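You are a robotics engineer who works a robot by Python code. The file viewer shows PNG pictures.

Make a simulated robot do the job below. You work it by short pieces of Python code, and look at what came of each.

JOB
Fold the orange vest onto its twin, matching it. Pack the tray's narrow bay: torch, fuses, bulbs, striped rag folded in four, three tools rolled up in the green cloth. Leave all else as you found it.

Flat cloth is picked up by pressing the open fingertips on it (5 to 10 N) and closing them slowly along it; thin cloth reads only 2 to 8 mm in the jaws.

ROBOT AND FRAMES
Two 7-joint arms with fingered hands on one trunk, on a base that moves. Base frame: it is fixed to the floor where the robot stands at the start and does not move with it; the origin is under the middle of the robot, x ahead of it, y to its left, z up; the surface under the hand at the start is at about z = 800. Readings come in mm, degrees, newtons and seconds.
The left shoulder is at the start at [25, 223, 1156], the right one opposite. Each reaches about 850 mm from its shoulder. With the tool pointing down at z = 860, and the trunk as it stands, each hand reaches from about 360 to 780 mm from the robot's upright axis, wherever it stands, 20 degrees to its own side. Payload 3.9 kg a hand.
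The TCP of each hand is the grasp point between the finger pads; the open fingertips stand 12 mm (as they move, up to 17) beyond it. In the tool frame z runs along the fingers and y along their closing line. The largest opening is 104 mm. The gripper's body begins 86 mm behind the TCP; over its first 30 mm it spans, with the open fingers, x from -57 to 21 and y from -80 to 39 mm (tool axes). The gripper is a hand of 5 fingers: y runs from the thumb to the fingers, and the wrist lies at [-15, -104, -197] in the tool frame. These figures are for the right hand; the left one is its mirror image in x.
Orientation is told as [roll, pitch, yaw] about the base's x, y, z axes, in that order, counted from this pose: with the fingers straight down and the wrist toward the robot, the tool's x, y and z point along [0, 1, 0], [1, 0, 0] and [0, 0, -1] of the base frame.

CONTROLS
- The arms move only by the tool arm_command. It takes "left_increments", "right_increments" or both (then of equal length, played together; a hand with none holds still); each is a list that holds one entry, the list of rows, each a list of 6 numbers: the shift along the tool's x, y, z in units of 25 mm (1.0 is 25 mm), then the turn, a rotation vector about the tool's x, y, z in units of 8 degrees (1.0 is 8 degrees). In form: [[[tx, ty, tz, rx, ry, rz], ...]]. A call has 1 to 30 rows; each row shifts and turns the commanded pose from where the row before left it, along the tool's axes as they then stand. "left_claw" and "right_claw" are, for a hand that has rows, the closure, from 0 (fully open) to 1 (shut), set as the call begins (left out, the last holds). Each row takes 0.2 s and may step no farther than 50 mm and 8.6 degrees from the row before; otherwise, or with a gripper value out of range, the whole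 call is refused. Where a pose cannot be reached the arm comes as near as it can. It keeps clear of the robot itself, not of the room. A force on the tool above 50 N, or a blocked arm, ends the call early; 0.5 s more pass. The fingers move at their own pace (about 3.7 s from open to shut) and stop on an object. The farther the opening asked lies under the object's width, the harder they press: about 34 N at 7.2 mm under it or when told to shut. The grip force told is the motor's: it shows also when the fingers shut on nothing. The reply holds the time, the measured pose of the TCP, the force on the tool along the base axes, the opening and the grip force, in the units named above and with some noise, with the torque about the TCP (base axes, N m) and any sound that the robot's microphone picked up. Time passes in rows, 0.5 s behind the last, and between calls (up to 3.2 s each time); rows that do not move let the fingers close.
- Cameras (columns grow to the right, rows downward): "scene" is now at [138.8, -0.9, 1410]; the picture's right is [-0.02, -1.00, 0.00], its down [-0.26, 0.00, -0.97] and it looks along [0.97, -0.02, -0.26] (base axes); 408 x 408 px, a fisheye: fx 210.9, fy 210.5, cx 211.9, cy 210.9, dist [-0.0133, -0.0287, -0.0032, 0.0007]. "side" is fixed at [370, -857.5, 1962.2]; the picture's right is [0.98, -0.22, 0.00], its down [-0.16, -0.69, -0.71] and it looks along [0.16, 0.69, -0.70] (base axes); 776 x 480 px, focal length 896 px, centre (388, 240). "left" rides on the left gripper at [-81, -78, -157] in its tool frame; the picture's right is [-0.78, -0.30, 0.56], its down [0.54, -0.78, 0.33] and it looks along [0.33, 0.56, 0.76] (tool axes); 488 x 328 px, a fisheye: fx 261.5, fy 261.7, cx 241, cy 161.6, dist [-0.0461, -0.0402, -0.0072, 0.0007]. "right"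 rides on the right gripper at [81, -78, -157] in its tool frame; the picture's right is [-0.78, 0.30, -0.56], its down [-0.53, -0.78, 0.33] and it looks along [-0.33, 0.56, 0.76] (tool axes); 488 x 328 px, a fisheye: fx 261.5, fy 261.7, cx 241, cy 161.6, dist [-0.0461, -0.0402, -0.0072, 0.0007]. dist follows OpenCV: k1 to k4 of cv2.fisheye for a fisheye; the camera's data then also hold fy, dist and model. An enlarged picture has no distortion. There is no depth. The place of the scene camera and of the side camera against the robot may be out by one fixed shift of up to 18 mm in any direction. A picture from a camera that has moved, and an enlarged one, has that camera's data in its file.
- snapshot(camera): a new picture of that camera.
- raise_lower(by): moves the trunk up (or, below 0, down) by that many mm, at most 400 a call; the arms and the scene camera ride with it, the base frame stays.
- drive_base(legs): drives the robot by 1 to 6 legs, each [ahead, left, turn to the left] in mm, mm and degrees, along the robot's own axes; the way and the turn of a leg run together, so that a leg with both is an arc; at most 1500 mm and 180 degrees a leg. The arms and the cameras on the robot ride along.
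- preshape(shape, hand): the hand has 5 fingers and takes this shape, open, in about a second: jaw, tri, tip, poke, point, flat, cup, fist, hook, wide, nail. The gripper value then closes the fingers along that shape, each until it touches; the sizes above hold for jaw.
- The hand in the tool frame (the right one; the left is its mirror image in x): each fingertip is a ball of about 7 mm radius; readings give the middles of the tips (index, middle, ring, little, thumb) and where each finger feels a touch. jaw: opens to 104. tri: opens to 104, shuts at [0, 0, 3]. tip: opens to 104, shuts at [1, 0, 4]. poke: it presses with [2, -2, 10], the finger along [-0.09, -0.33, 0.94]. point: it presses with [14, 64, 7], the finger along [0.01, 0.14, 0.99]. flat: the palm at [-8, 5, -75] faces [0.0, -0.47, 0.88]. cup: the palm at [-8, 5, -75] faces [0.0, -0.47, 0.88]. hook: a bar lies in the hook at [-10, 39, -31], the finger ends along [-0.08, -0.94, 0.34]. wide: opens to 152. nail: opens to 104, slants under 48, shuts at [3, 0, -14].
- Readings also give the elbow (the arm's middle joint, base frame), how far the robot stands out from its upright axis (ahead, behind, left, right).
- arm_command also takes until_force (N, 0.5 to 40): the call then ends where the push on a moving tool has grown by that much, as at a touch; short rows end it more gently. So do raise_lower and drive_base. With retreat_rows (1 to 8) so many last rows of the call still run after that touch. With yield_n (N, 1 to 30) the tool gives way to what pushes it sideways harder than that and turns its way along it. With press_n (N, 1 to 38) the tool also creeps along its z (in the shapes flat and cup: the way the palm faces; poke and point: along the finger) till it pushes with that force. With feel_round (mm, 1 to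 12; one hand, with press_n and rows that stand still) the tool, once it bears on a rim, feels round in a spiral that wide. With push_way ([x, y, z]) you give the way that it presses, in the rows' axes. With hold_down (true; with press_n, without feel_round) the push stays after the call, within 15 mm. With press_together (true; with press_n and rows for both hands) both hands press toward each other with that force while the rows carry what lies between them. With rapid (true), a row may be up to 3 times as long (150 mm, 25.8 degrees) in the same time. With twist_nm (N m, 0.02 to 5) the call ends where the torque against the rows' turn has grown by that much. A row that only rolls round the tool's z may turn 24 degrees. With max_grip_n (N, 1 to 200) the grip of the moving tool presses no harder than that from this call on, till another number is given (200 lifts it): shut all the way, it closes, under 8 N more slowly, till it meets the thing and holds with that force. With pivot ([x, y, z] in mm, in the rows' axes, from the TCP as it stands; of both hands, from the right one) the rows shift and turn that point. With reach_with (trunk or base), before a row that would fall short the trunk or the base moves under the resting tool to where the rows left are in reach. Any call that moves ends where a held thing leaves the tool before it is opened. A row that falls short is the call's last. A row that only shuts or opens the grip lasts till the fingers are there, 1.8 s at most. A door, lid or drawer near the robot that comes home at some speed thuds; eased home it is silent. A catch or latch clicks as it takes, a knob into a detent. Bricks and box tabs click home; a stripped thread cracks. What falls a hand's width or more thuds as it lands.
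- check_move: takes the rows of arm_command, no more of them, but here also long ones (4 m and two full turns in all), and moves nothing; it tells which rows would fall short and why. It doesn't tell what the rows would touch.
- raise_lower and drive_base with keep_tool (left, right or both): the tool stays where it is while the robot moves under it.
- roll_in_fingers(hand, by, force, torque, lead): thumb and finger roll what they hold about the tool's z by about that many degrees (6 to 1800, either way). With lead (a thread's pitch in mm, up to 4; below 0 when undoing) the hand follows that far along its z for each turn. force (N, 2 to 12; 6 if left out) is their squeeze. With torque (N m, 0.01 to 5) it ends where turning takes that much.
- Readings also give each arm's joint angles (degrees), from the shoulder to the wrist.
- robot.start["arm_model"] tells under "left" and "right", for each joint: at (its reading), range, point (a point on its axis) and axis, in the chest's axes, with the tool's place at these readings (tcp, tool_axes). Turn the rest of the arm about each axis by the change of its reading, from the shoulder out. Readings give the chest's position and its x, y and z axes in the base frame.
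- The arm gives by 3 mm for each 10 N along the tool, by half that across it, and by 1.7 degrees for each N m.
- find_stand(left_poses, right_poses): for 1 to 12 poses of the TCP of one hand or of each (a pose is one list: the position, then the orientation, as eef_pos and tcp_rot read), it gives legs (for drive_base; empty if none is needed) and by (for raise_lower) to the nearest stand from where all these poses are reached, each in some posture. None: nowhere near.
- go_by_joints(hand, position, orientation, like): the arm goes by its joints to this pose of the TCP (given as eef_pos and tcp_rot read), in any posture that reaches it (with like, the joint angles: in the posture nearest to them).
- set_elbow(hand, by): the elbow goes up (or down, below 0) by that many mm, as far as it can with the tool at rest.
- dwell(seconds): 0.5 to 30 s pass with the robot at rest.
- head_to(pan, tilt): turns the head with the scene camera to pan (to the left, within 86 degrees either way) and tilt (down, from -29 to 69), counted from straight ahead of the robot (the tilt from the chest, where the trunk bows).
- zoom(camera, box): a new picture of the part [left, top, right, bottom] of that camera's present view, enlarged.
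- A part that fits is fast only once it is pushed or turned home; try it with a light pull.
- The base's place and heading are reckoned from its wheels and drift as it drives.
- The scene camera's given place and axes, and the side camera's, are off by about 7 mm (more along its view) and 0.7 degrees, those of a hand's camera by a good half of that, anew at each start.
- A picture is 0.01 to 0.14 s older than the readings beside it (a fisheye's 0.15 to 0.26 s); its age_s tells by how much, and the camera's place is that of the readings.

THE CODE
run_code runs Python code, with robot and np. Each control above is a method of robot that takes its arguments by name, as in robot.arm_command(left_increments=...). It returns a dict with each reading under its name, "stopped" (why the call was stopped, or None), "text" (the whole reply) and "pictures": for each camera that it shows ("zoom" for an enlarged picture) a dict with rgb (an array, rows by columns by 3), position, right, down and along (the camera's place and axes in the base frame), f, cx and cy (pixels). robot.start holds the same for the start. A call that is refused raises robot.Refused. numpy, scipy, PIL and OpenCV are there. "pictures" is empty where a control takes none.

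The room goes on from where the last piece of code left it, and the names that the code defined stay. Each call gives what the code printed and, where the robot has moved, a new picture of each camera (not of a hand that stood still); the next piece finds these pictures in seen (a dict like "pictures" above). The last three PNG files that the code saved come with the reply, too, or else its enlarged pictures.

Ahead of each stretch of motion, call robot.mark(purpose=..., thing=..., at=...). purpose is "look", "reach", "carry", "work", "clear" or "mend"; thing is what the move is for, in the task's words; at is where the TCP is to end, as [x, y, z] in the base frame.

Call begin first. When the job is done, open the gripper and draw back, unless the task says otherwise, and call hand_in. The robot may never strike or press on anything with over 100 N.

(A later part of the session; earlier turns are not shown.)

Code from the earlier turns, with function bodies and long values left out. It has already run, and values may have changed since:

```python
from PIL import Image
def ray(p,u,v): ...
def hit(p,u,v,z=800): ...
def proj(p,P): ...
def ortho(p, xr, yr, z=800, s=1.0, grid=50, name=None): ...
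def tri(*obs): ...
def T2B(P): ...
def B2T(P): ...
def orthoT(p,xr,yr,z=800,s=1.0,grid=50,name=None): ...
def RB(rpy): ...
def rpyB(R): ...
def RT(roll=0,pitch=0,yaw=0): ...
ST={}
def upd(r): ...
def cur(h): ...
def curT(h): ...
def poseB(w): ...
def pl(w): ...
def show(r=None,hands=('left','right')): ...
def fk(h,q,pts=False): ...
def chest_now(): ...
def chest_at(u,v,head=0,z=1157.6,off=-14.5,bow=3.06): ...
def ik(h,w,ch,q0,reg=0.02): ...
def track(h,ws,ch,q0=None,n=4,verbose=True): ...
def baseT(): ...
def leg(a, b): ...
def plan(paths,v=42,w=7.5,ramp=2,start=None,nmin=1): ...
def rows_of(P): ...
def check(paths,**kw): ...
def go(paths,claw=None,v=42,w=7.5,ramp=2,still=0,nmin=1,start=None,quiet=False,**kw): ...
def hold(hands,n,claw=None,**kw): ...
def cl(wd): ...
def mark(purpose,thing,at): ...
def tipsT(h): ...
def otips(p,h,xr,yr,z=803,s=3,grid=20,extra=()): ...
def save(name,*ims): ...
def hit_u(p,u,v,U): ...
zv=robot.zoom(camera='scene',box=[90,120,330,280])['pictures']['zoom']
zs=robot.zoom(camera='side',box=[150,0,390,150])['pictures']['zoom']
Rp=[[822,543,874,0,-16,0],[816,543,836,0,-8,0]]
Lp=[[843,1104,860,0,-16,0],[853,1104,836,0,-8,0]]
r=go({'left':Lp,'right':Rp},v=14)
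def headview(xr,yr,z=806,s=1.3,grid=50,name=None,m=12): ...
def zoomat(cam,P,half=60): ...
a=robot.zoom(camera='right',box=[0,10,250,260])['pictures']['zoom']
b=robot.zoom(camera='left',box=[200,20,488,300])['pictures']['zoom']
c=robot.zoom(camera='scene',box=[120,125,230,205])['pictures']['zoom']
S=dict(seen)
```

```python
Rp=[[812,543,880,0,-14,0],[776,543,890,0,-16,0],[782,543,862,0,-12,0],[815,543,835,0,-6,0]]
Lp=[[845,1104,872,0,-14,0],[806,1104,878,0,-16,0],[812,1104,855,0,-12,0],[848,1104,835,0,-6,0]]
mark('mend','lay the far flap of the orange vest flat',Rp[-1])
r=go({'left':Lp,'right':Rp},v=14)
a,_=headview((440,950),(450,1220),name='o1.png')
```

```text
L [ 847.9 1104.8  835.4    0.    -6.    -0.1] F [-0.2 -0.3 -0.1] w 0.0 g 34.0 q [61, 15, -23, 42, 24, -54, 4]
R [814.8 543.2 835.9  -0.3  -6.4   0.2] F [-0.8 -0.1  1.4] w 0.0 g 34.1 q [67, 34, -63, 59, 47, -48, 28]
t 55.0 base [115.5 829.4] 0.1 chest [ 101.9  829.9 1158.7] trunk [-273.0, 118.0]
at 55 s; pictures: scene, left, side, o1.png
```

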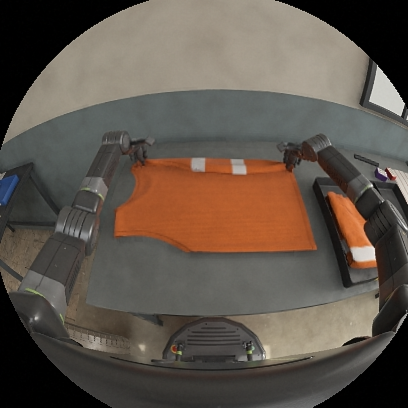

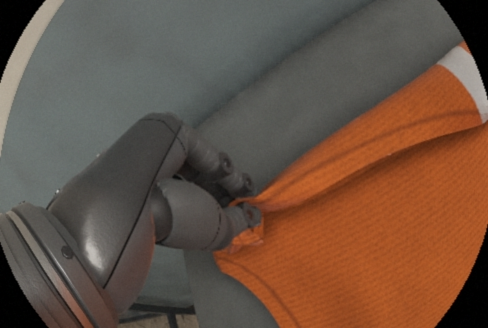

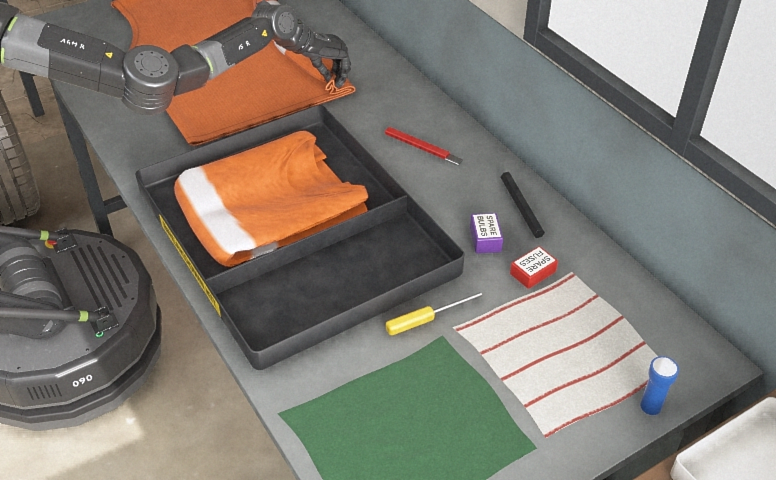

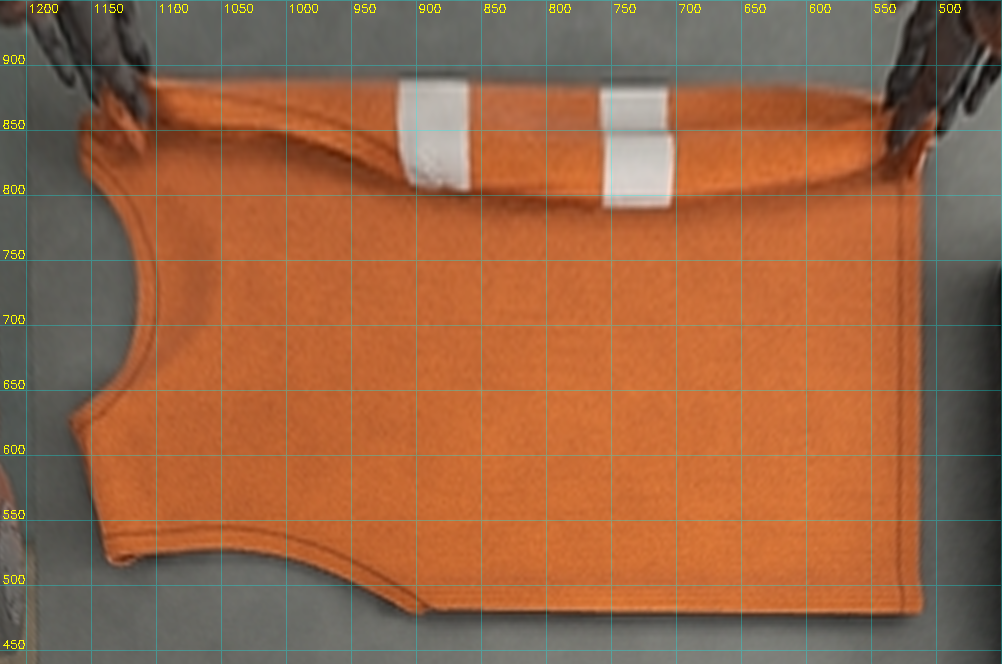

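```python
mark('clear','let go of the far flap of the orange vest',[740,543,900])
r=go({'left':[[815,1104,832,0,0,0]],'right':[[782,543,834,0,0,0]]},claw={'left':cl(56),'right':cl(56)},v=14,ramp=0,nmin=10,quiet=True)
r=go({'left':[[780,1104,834,0,0,0],[730,1106,885,0,0,0]],'right':[[750,543,836,0,0,0],[705,545,885,0,0,0]]},v=18)
a,_=headview((440,950),(450,1220),name='o1.png')
save('o2.png',zoomat('side',[810,560,820],60)['rgb'])
```

```text
L [ 729.7 1106.4  884.9   -0.2    0.5    0.2] F [-0.1 -0.1  0.2] w 55.4 g 0.0 q [47, 26, -20, 84, 27, -83, 15]
R [705.8 545.4 885.6   0.1   0.    0.1] F [ 0.1 -0.1  0. ] w 55.9 g 0.1 q [65, 50, -62, 91, 50, -66, 40]
t 60.1 base [115.5 829.4] 0.1 chest [ 101.2  829.7 1158.7] trunk [-273.0, 118.0]
at 60 s; pictures: scene, right, left, side, o1.png, o2.png
```

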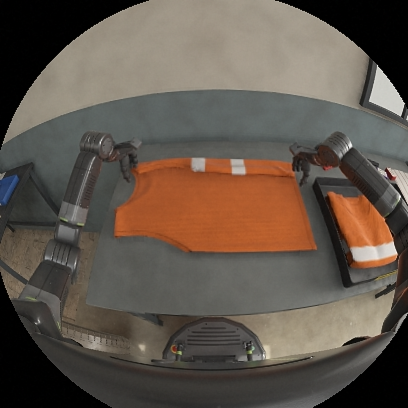

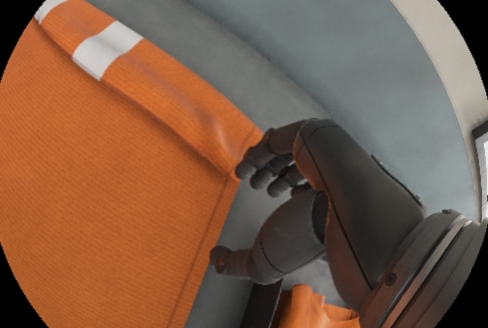

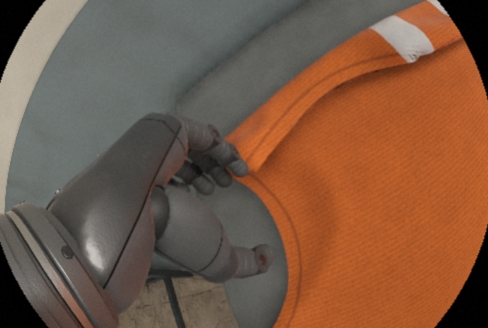

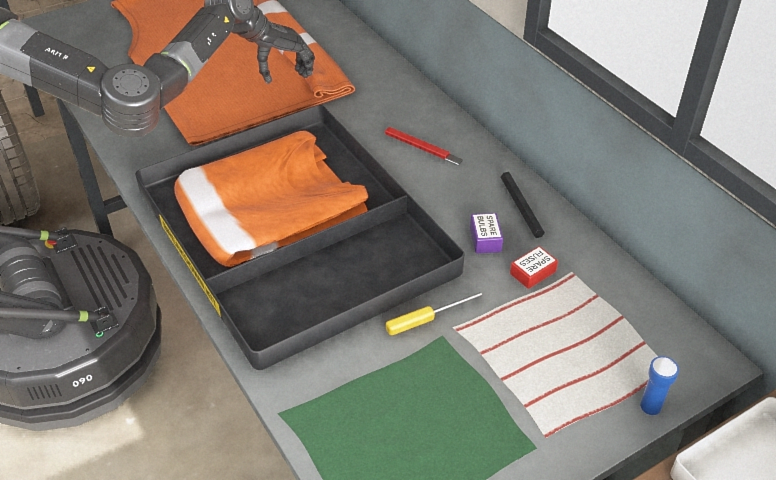

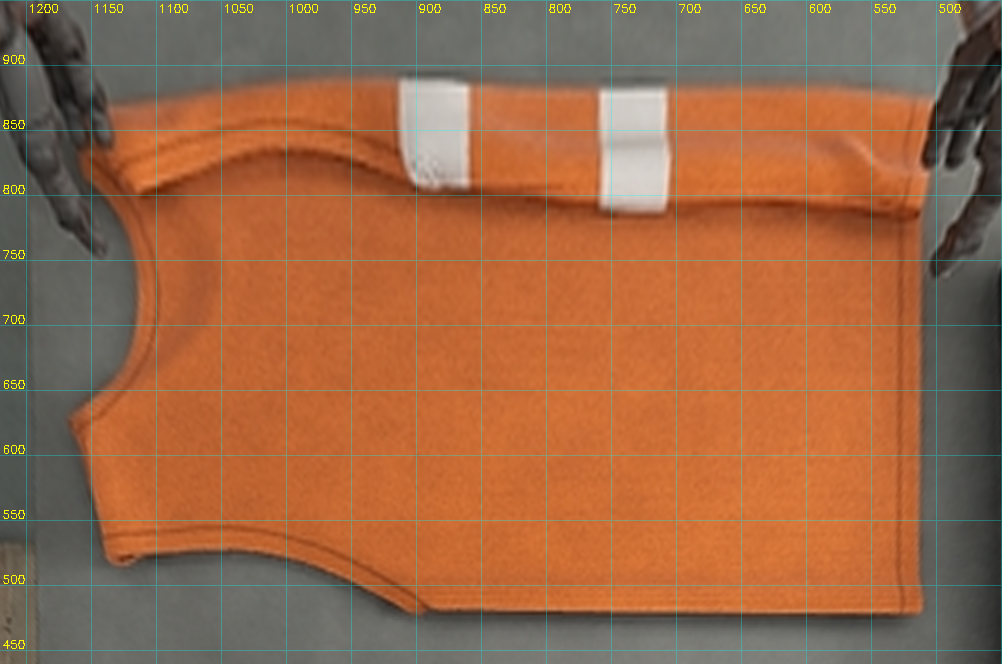

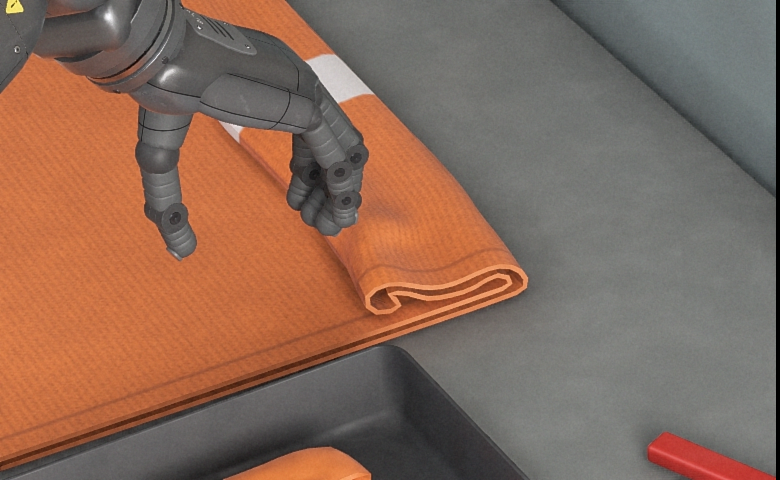

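```python
paths={'left':[[600,1110,880,0,0,0],[521,1110,832,0,0,0]],'right':[[570,548,880,0,0,0],[478,548,832,0,0,0]]}
check(paths)
mark('reach','orange vest, near edge',[478,548,815])
r=go(paths,claw={'left':cl(42),'right':cl(42)})
L_=robot.snapshot(camera='left')['pictures']['left']; R_=robot.snapshot(camera='right')['pictures']['right']
save('o1.png',otips(L_,'left',(440,640),(980,1200)),otips(R_,'right',(410,610),(440,660)))
a,_=headview((440,950),(450,1220),name='o2.png')
```

```text
8 rows; every row is in reach
left fingertips at the last pose, as now bent (base frame): [[178.0, 1224.0, 827.0], [172.0, 1240.0, 827.0], [168.0, 1255.0, 831.0], [165.0, 1270.0, 843.0], [108.0, 1207.0, 828.0]]
right fingertips at the last pose, as now bent (base frame): [[310.0, 689.0, 828.0], [315.0, 673.0, 828.0], [321.0, 658.0, 831.0], [328.0, 644.0, 844.0], [244.0, 661.0, 830.0]]
L [ 522.3 1109.9  830.7   -0.2   -0.2   -0.4] F [-0.2 -0.2  0.2] w 42.1 g 0.0 q [7, 39, -8, 127, 27, -84, 27]
R [478.  548.7 832.3   0.1   0.1  -0.4] F [0.  0.  0.1] w 42.3 g 0.1 q [43, 78, -67, 136, 29, -63, 71]
t 62.9 base [115.5 829.4] 0.1 chest [  98.9  829.7 1158.5] trunk [-273.0, 118.0]
at 63 s; pictures: scene, right, left, side, o1.png, o2.png
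```

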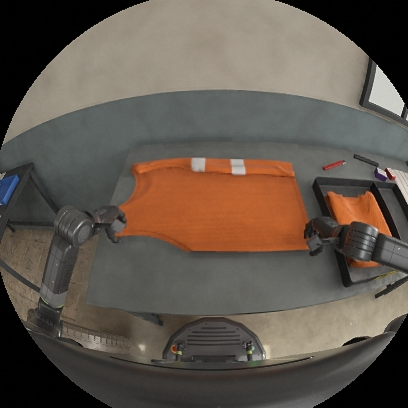

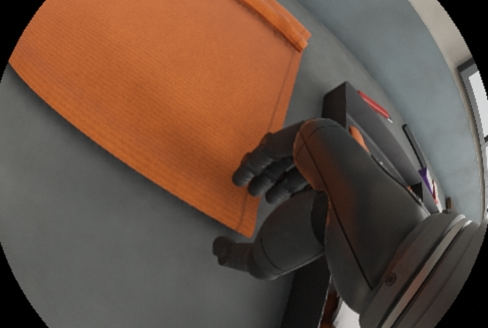

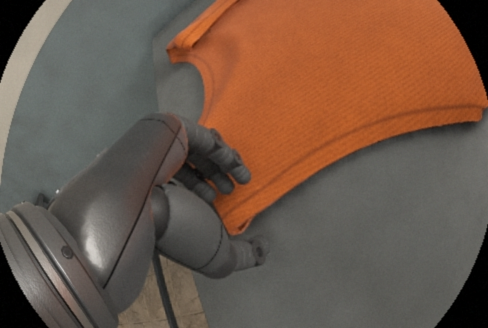

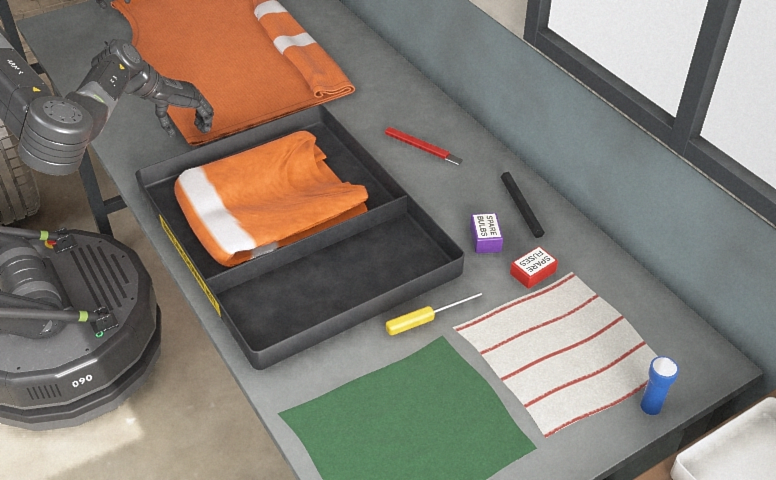

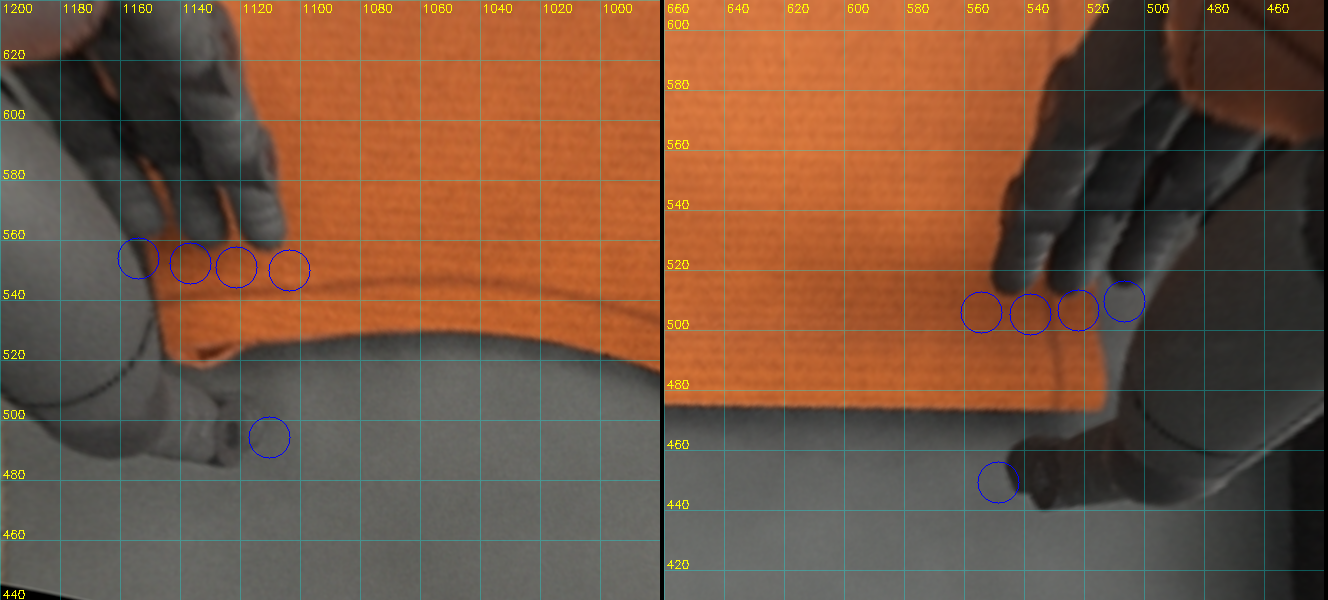

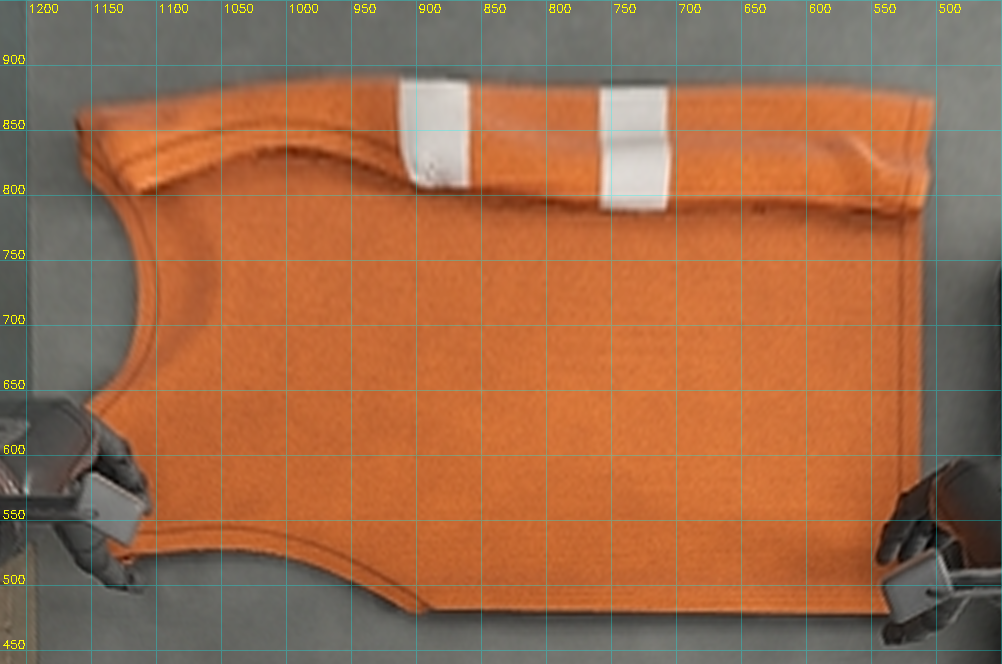

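```python
r=go({'left':[[520,1115,822,0,0,0]],'right':[[470,547,822,0,0,0]]},v=8,ramp=0,still=5,press_n=7)
mark('work','pinch the near edge of the orange vest',[470,547,814])
r=hold(['left','right'],10,claw={'left':1,'right':1},press_n=7)
print(ST['left_fingertips'],ST['right_fingertips'])
save('o1.png',zoomat('left',curT('left')[:3],55)['rgb'],zoomat('right',curT('right')[:3],55)['rgb'])
save('o2.png',zoomat('side',curT('right')[:3],45)['rgb'])
```

```text
L [ 520.6 1115.1  815.5    0.3   -1.     0. ] F [ 0.5 -1.6  7.1] w 41.9 g 0.0 q [4, 39, -7, 126, 25, -81, 27]
R [470.9 547.7 816.    0.2  -0.7   0.3] F [1.6 0.6 6.1] w 42.8 g 0.1 q [40, 78, -68, 135, 24, -60, 73]
t 64.7 base [115.5 829.4] 0.1 chest [  97.8  829.5 1158.5] trunk [-273.0, 118.0]
L [ 519.7 1115.9  816.3    0.4   -0.7    0.2] F [ 0.4 -0.   7.5] w 0.0 g 34.4 q [4, 39, -7, 126, 25, -81, 27]
R [470.5 547.1 816.8   0.1  -0.4   0.1] F [ 0.9 -1.3  7. ] w 0.0 g 34.1 q [40, 78, -68, 135, 25, -61, 73]
t 69.2 base [115.5 829.4] 0.1 chest [  97.5  829.5 1158.5] trunk [-273.0, 118.0]
[[-7.0, 3.6, 3.8], [7.8, 5.3, 4.2], [26.3, -0.2, 0.4], [43.3, 2.6, -12.2], [-1.0, -2.6, 1.7]] [[7.6, 7.7, 5.6], [-9.4, 6.6, 3.3], [-27.2, -0.5, 1.3], [-42.0, 2.4, -12.0], [0.7, -6.6, 4.0]]
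at 69 s; pictures: scene, right, left, side, o1.png, o2.png
```

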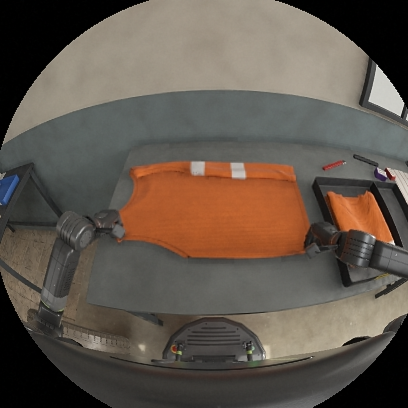

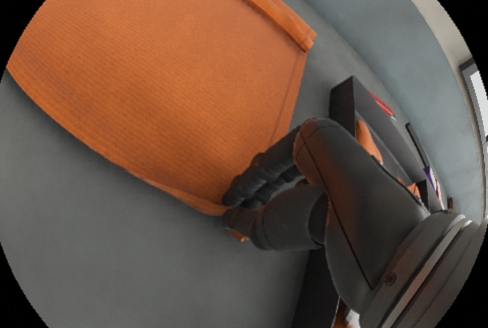

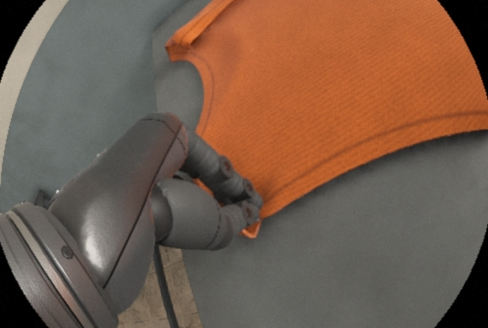

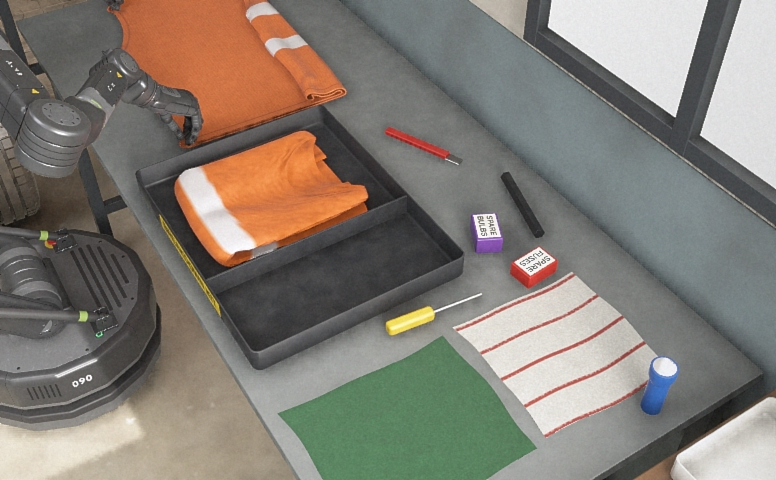

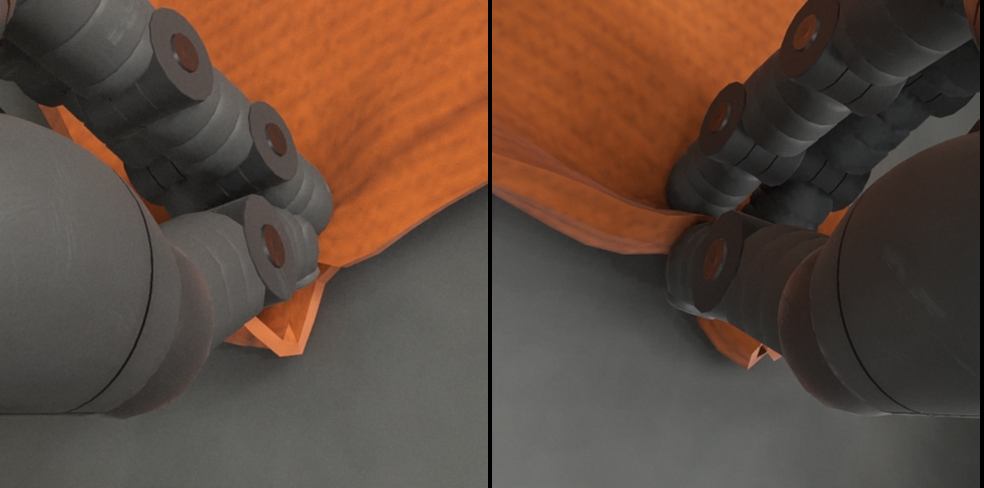

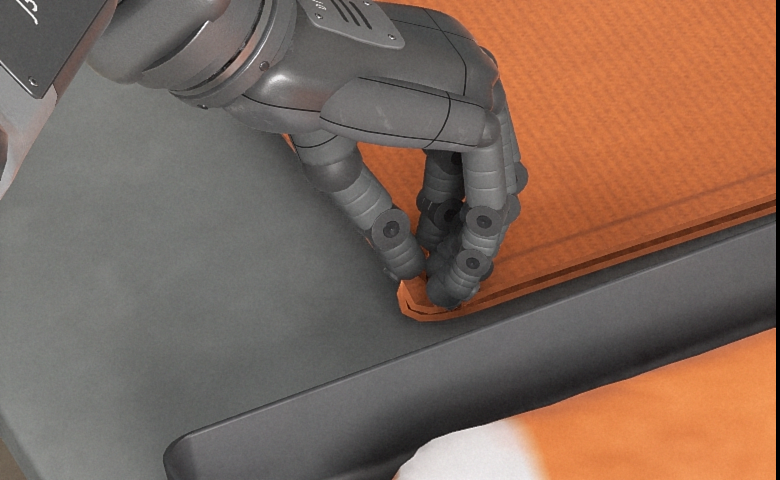

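```python
mark('work','fold the near side of the orange vest in',[640,547,835])
r=go({'left':[[522,1115,835,0,0,0],[532,1115,855,0,0,0]],'right':[[473,547,840,0,0,0],[490,547,870,0,0,0]]},v=14)
save('o1.png',zoomat('left',curT('left')[:3],70)['rgb'],zoomat('right',curT('right')[:3],70)['rgb'])
```

```text
L [ 533.1 1114.2  850.6   -0.1    0.4    0.2] F [-0.1 -0.7  0. ] w 0.0 g 33.5 q [12, 39, -8, 126, 30, -88, 27]
R [489.8 547.6 866.9  -0.1   0.7   0.2] F [0.1 0.5 0. ] w 0.0 g 34.1 q [48, 78, -63, 136, 39, -66, 66]
t 70.9 base [115.5 829.4] 0.1 chest [  99.1  829.7 1158.5] trunk [-273.0, 118.0]
at 71 s; pictures: scene, right, left, side, o1.png
```

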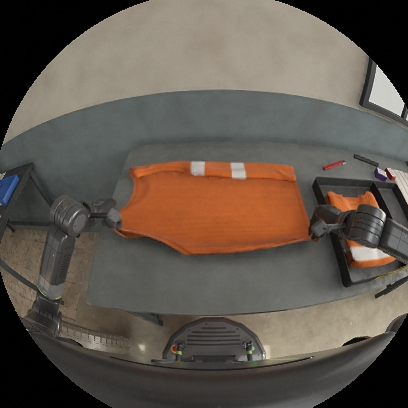

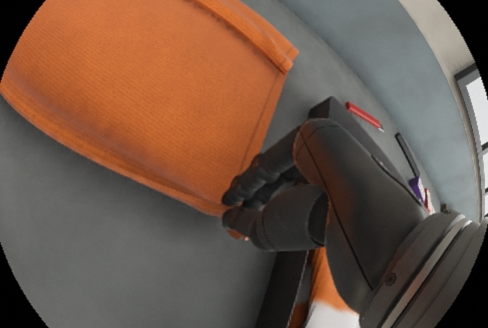

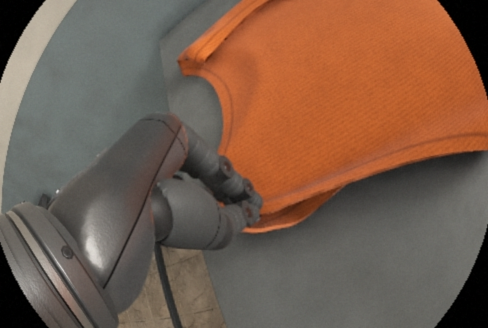

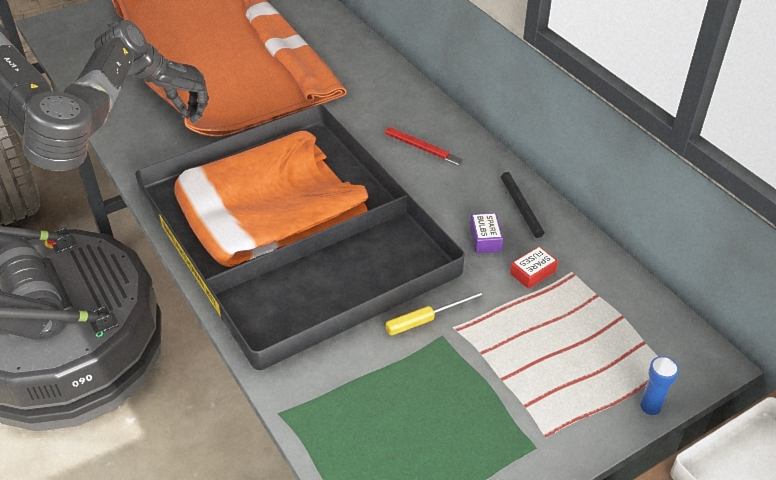

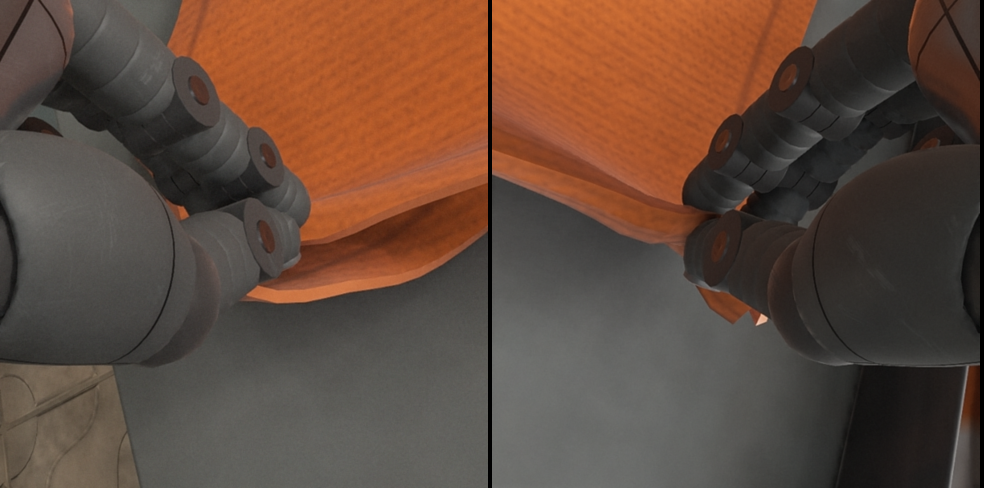

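```python
Lp=[[570,1114,880,0,3,0],[618,1114,884,0,8,0],[650,1114,860,0,12,0],[643,1114,836,0,12,0]]
Rp=[[540,547,902,0,3,0],[602,547,904,0,8,0],[652,547,868,0,12,0],[645,547,836,0,12,0]]
check({'left':Lp,'right':Rp},v=16)
r=go({'left':Lp,'right':Rp},v=16)
a,_=headview((440,950),(450,1220),name='o1.png')
save('o2.png',zoomat('left',curT('left')[:3],80)['rgb'],zoomat('right',curT('right')[:3],80)['rgb'])
```

```text
16 rows; every row is in reach
left fingertips at the last pose, as now bent (base frame): [[260.0, 1254.0, 831.0], [257.0, 1269.0, 831.0], [247.0, 1286.0, 836.0], [246.0, 1302.0, 847.0], [254.0, 1258.0, 834.0]]
right fingertips at the last pose, as now bent (base frame): [[442.0, 731.0, 830.0], [446.0, 716.0, 831.0], [446.0, 697.0, 836.0], [456.0, 685.0, 848.0], [432.0, 722.0, 835.0]]
L [ 641.9 1113.7  835.5   -0.2   12.    -0.3] F [ 0.4 -0.7  0.5] w 0.0 g 34.0 q [38, 31, -20, 94, 32, -92, 18]
R [645.6 546.2 836.9   0.   11.6  -0.2] F [0.2 0.5 0.6] w 0.0 g 33.9 q [60, 51, -62, 94, 54, -72, 40]
t 75.3 base [115.5 829.4] 0.1 chest [ 100.8  829.9 1158.2] trunk [-273.0, 118.0]
at 75 s; pictures: scene, right, left, side, o1.png, o2.png
```

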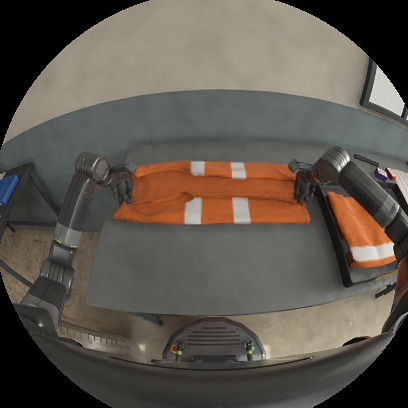

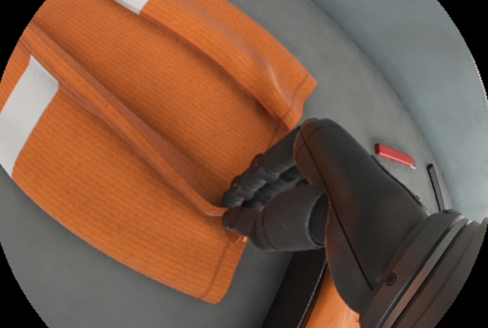

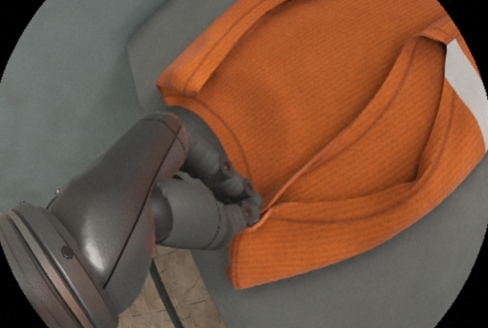

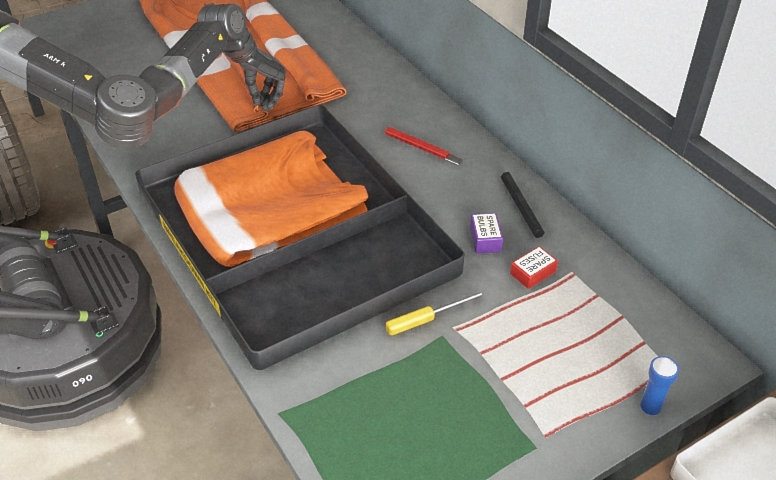

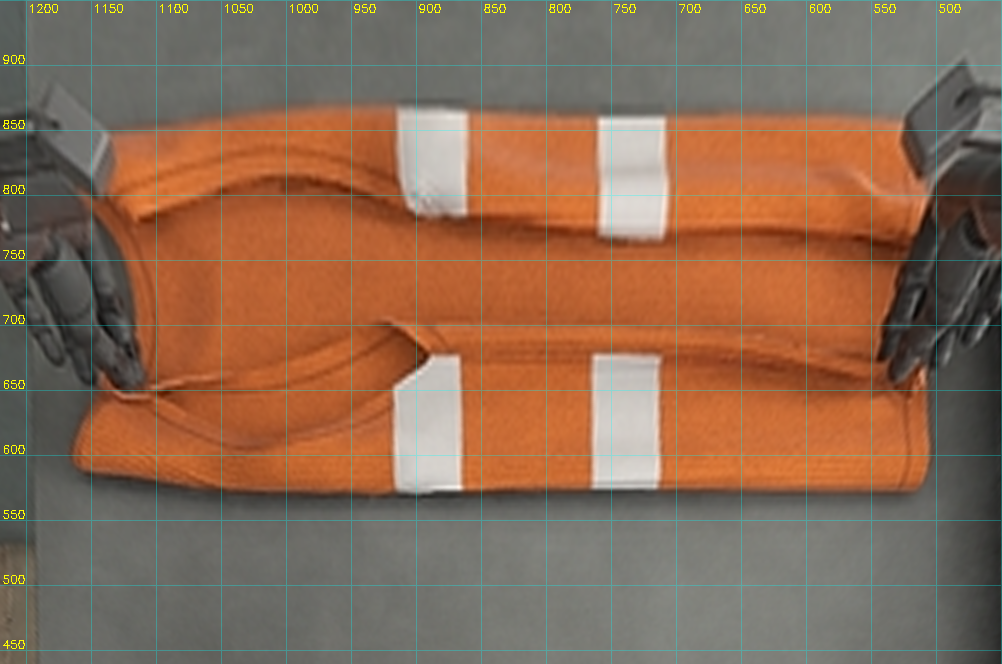

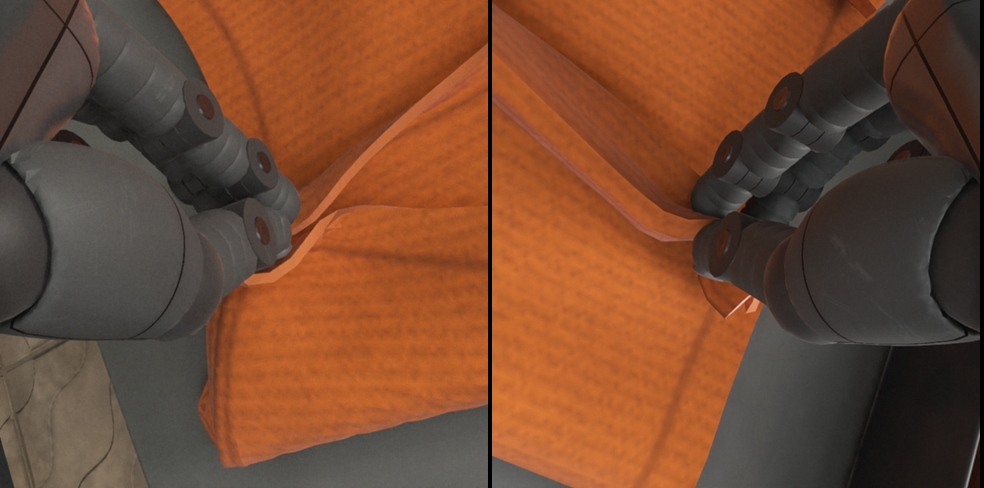

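```python
mark('clear','let go of the near flap of the orange vest',[720,560,900])
r=go({'left':[[668,1114,832,0,6,0]],'right':[[670,547,832,0,6,0]]},claw={'left':cl(44),'right':cl(44)},v=14,ramp=0,nmin=8,quiet=True)
r=go({'left':[[700,1114,833,0,0,0],[712,1120,905,0,0,0]],'right':[[708,547,833,0,0,0],[718,560,905,0,0,0]]},v=18)
a,_=headview((440,950),(450,1220),name='o1.png')
save('o2.png',zoomat('side',[700,560,820],60)['rgb'])
```

```text
L [ 712.2 1120.2  904.6    0.    -0.3   -0.1] F [-0.  -0.6  0.3] w 44.2 g 0.0 q [46, 29, -19, 89, 30, -85, 16]
R [718.3 561.1 905.2   0.   -0.2  -0.1] F [-0.1  0.  -0.2] w 44.9 g 0.1 q [67, 46, -60, 89, 49, -69, 39]
t 79.4 base [115.5 829.4] 0.1 chest [ 101.2  830.  1158.9] trunk [-273.0, 118.0]
at 79 s; pictures: scene, right, left, side, o1.png, o2.png
```

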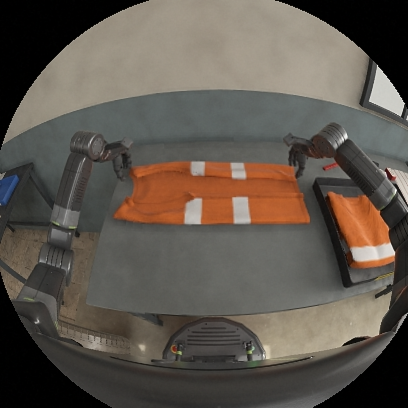

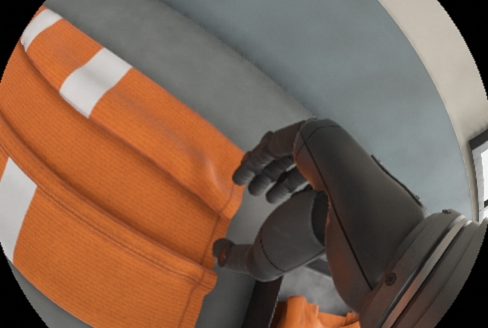

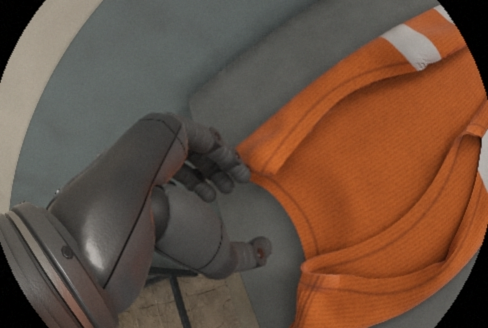

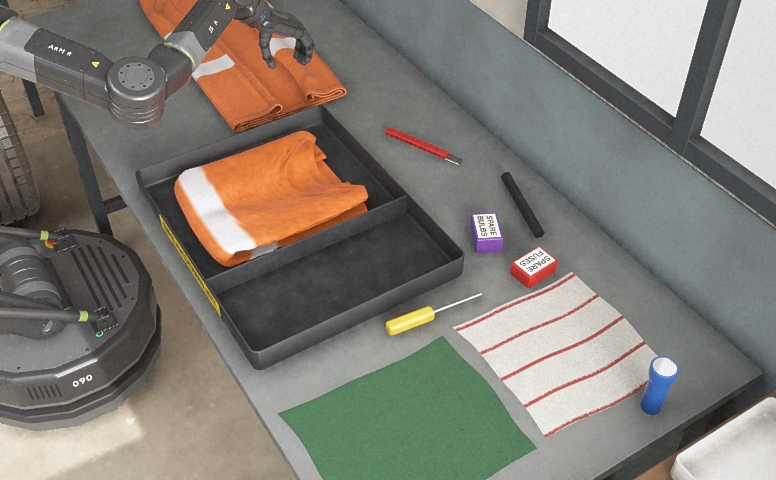

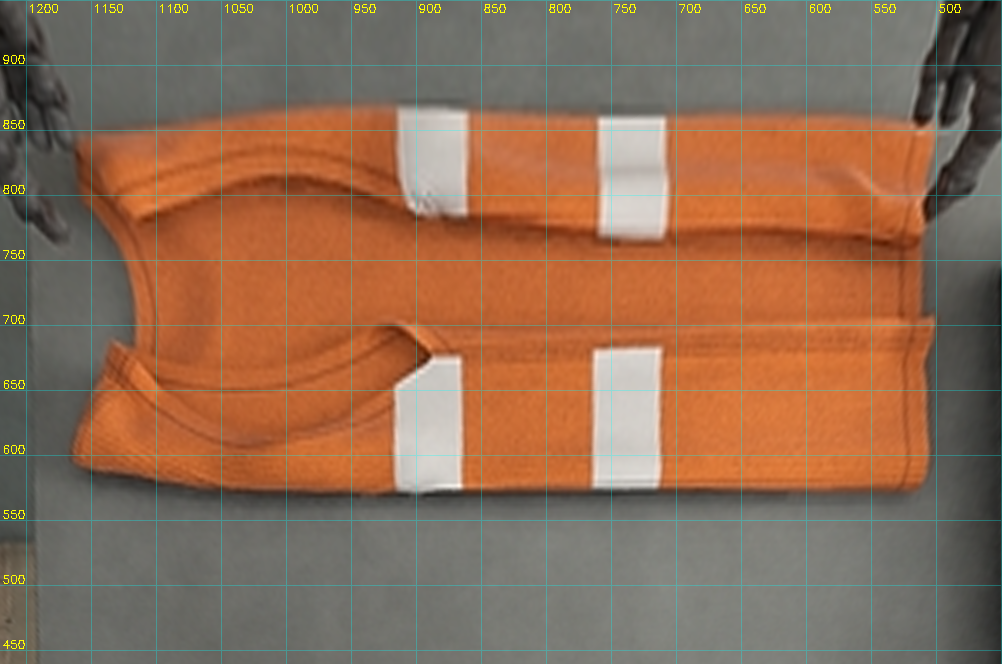

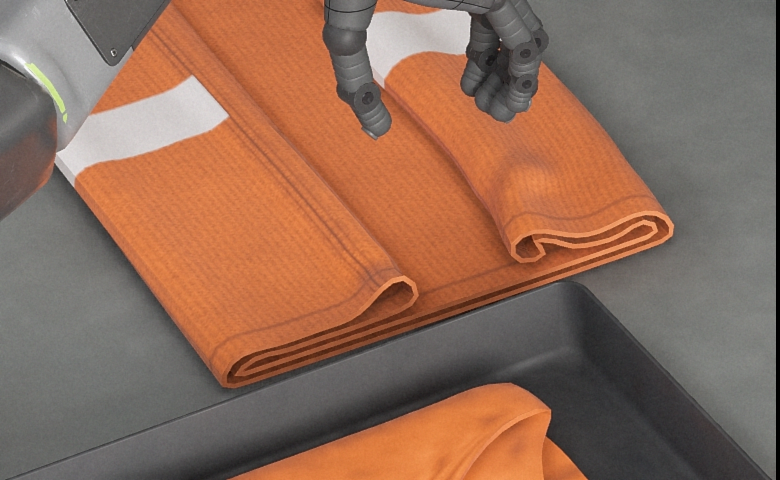

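```python
show()
def test(b,Lw,Rw,n=5):
    ch=chest_at(*b); print('base',b)
    if Lw: track('left',Lw,ch,n=n)
    if Rw: track('right',Rw,ch,n=n)
def ride(w,a,b):
    # pose w carried along when the base goes from a to b
    d=np.radians(b[2]-a[2]); c,s=np.cos(d),np.sin(d); x,y=w[0]-a[0],w[1]-a[1]
    return np.array([b[0]+c*x-s*y,b[1]+s*x+c*y,w[2],w[3],w[4],w[5]+b[2]-a[2]])
a=baseT()
for b in [(160,850,40),(170,860,50)]:
    test(b,[ride(curT('left'),a,b),[620,1150,900,0,0,90],[620,1150,818,0,0,90],[620,1060,1000,0,0,90],[620,950,1060,0,0,90]],
       [ride(curT('right'),a,b),[815,1150,900,0,0,90],[815,1150,818,0,0,90],[815,1060,1000,0,0,90],[815,950,1060,0,0,90]])
```

```text
L [ 712.2 1120.2  904.6    0.    -0.3   -0.1] F [-0.  -0.6  0.3] w 44.2 g 0.0 q [46, 29, -19, 89, 30, -85, 16]
R [718.3 561.1 905.2   0.   -0.2  -0.1] F [-0.1  0.  -0.2] w 44.9 g 0.1 q [67, 46, -60, 89, 49, -69, 39]
t 79.4 base [115.5 829.4] 0.1 chest [ 101.2  830.  1158.9] trunk [-273.0, 118.0]
base (160, 850, 40)
l [ 431.2 1455.8  904.6    0.    -0.3   39.8] err 0 0 [ 46  29 -19  89  30 -85  16] elbow [  97. 1290.  958.] wrist [ 341. 1400. 1101.]
l [ 620. 1150.  900.    0.    0.   90.] err 0 0 [  74  -13  -70   57   25 -112  105] elbow [ 326. 1157. 1060.] wrist [ 605. 1046. 1097.]
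l [ 620. 1150.  818.    0.    0.   90.] err 0 0 [  67  -14  -74   51   22 -103  108] elbow [ 318. 1142. 1026.] wrist [ 605. 1046. 1015.]
l [ 620. 1060. 1000.    0.    0.   90.] err 3 0 [  99  -20  -90   58   65 -112  121] elbow [ 349. 1128. 1190.] wrist [ 601.  958. 1198.]
l [ 620.  950. 1060.    0.    0.   90.] err 51 7 [ 112  -20  -90   70   83 -110  134] elbow [ 338. 1118. 1255.] wrist [ 549.  900. 1262.]
r [ 794.5 1030.8  905.2    0.    -0.2   39.8] err 0 0 [ 67  46 -61  89  49 -70  39] elbow [ 635.  665. 1059.] wrist [ 723.  952. 1102.]
r [ 815. 1150.  900.    0.    0.   90.] err 0 0 [ 79  17 -54  29  82 -67 -48] elbow [ 612.  835. 1092.] wrist [ 830. 1045. 1097.]
r [ 815. 1150.  818.    0.    0.   90.] err 1 0 [ 78   8 -51   7  85 -59 -64] elbow [ 586.  876. 1083.] wrist [ 828. 1045. 1015.]
r [ 815. 1060. 1000.    0.    0.   90.] err 0 0 [ 80  35 -51  57  84 -79 -35] elbow [ 645.  734. 1105.] wrist [ 830.  955. 1197.]
r [ 815.  950. 1060.    0.    0.   90.] err 0 0 [ 80  50 -46  70  91 -88 -34] elbow [ 646.  647. 1121.] wrist [ 830.  845. 1257.]
base (170, 860, 50)
l [ 331.8 1503.7  904.6    0.    -0.3   49.8] err 0 0 [ 46  29 -19  89  30 -85  16] elbow [  32. 1282.  958.] wrist [ 252. 1433. 1101.]
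l [ 620. 1150.  900.    0.    0.   90.] err 12 2 [  85  -20  -90   56   48 -102  112] elbow [ 307. 1165. 1112.] wrist [ 588. 1052. 1098.]
l [ 620. 1150.  818.    0.    0.   90.] err 16 2 [ 73 -20 -90  52  37 -97 113] elbow [ 298. 1154. 1056.] wrist [ 582. 1054. 1018.]
l [ 620. 1060. 1000.    0.    0.   90.] err 39 6 [ 101  -20  -90   69   67 -107  124] elbow [ 308. 1165. 1197.] wrist [ 555.  990. 1200.]
l [ 620.  950. 1060.    0.    0.   90.] err 85 12 [ 117  -20  -90   79   87 -101  134] elbow [ 293. 1148. 1279.] wrist [ 509.  936. 1268.]
r [ 763.5 1148.2  905.2    0.    -0.2   49.8] err 0 0 [ 67  46 -61  89  49 -70  39] elbow [ 670.  760. 1059.] wrist [ 707. 1058. 1102.]
r [ 815. 1150.  900.    0.    0.   90.] err 0 0 [ 70  41 -54  59  83 -66 -32] elbow [ 668.  792. 1065.] wrist [ 830. 1045. 1097.]
r [ 815. 1150.  818.    0.    0.   90.] err 0 0 [ 63  37 -54  52  84 -58 -39] elbow [ 655.  799. 1032.] wrist [ 830. 1045. 1015.]
r [ 815. 1060. 1000.    0.    0.   90.] err 0 0 [ 73  56 -49  75  89 -77 -27] elbow [ 680.  710. 1100.] wrist [ 830.  955. 1197.]
r [ 815.  950. 1060.    0.    0.   90.] err 0 0 [ 73  71 -44  84  99 -84 -29] elbow [ 666.  625. 1129.] wrist [ 830.  845. 1257.]
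at 79 s; pictures: none, as the robot has not moved
```

```python
def chk1(h,w):
    P=np.linspace(curT(h),np.array(w,float),8)
    t=robot.check_move(**{h+'_increments':[rows_of(P)]})['text']; return t.split('\n')[0]
for u in (850,880,910,940,980,1030):
    print(u,chk1('left',[u,1060,820,0,0,0]))
print(robot.find_stand(left_poses=[pl([620,1150,818,0,0,90]),pl([620,1030,1020,0,0,90])],right_poses=[pl([815,1150,818,0,0,90]),pl([815,1030,1020,0,0,90])])['text'])
print(robot.find_stand(left_poses=[pl([620,1150,818,0,0,-90]),pl([620,1030,1020,0,0,-90])],right_poses=[pl([815,1150,818,0,0,90]),pl([815,1030,1020,0,0,90])])['text'])
```

```text
850 every row is in reach
880 left hand would fall short: row 7 (row 7: the arm is stretched; short by 23.0 mm and 0.0 degrees; the last pose is in reach with the trunk moved by -150.0 mm; with reach_with the robot looks for a place from which the rows are in reach)
910 left hand would fall short: row 6, 7 (row 6: the arm is stretched; short by 21.0 mm and 0.0 degrees; the last pose is in reach with the trunk moved by -250.0 mm; with reach_with the robot looks for a place from which the rows are in reach)
940 left hand would fall short: row 5, 6, 7 (row 5: the arm is stretched; short by 12.0 mm and 0.0 degrees; the last pose is in reach with the trunk moved by -200.0 mm; with reach_with the robot looks for a place from which the rows are in reach)
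980 left hand would fall short: row 5, 6, 7 (row 5: the arm is stretched; short by 41.0 mm and 0.0 degrees; no clear posture reaches the last pose from here; it does with the base 100.0 mm ahead and 0.0 to the left and the trunk moved by -150.0; with reach_with the robot looks for a place from which the rows are in reach)
1030 left hand would fall short: row 4, 5, 6, 7 (row 4: the arm is stretched; short by 30.0 mm and 0.0 degrees; no clear posture reaches the last pose from here; it does with the base 200.0 mm ahead and 0.0 to the left and the trunk moved by -150.0; with reach_with the robot looks for a place from which the rows are in reach)
legs: None
by: None
legs: [[600.0, 675.0, 0.0], [0.0, 0.0, 60.0]]
by: 100.0
at 79 s; pictures: scene, side
```

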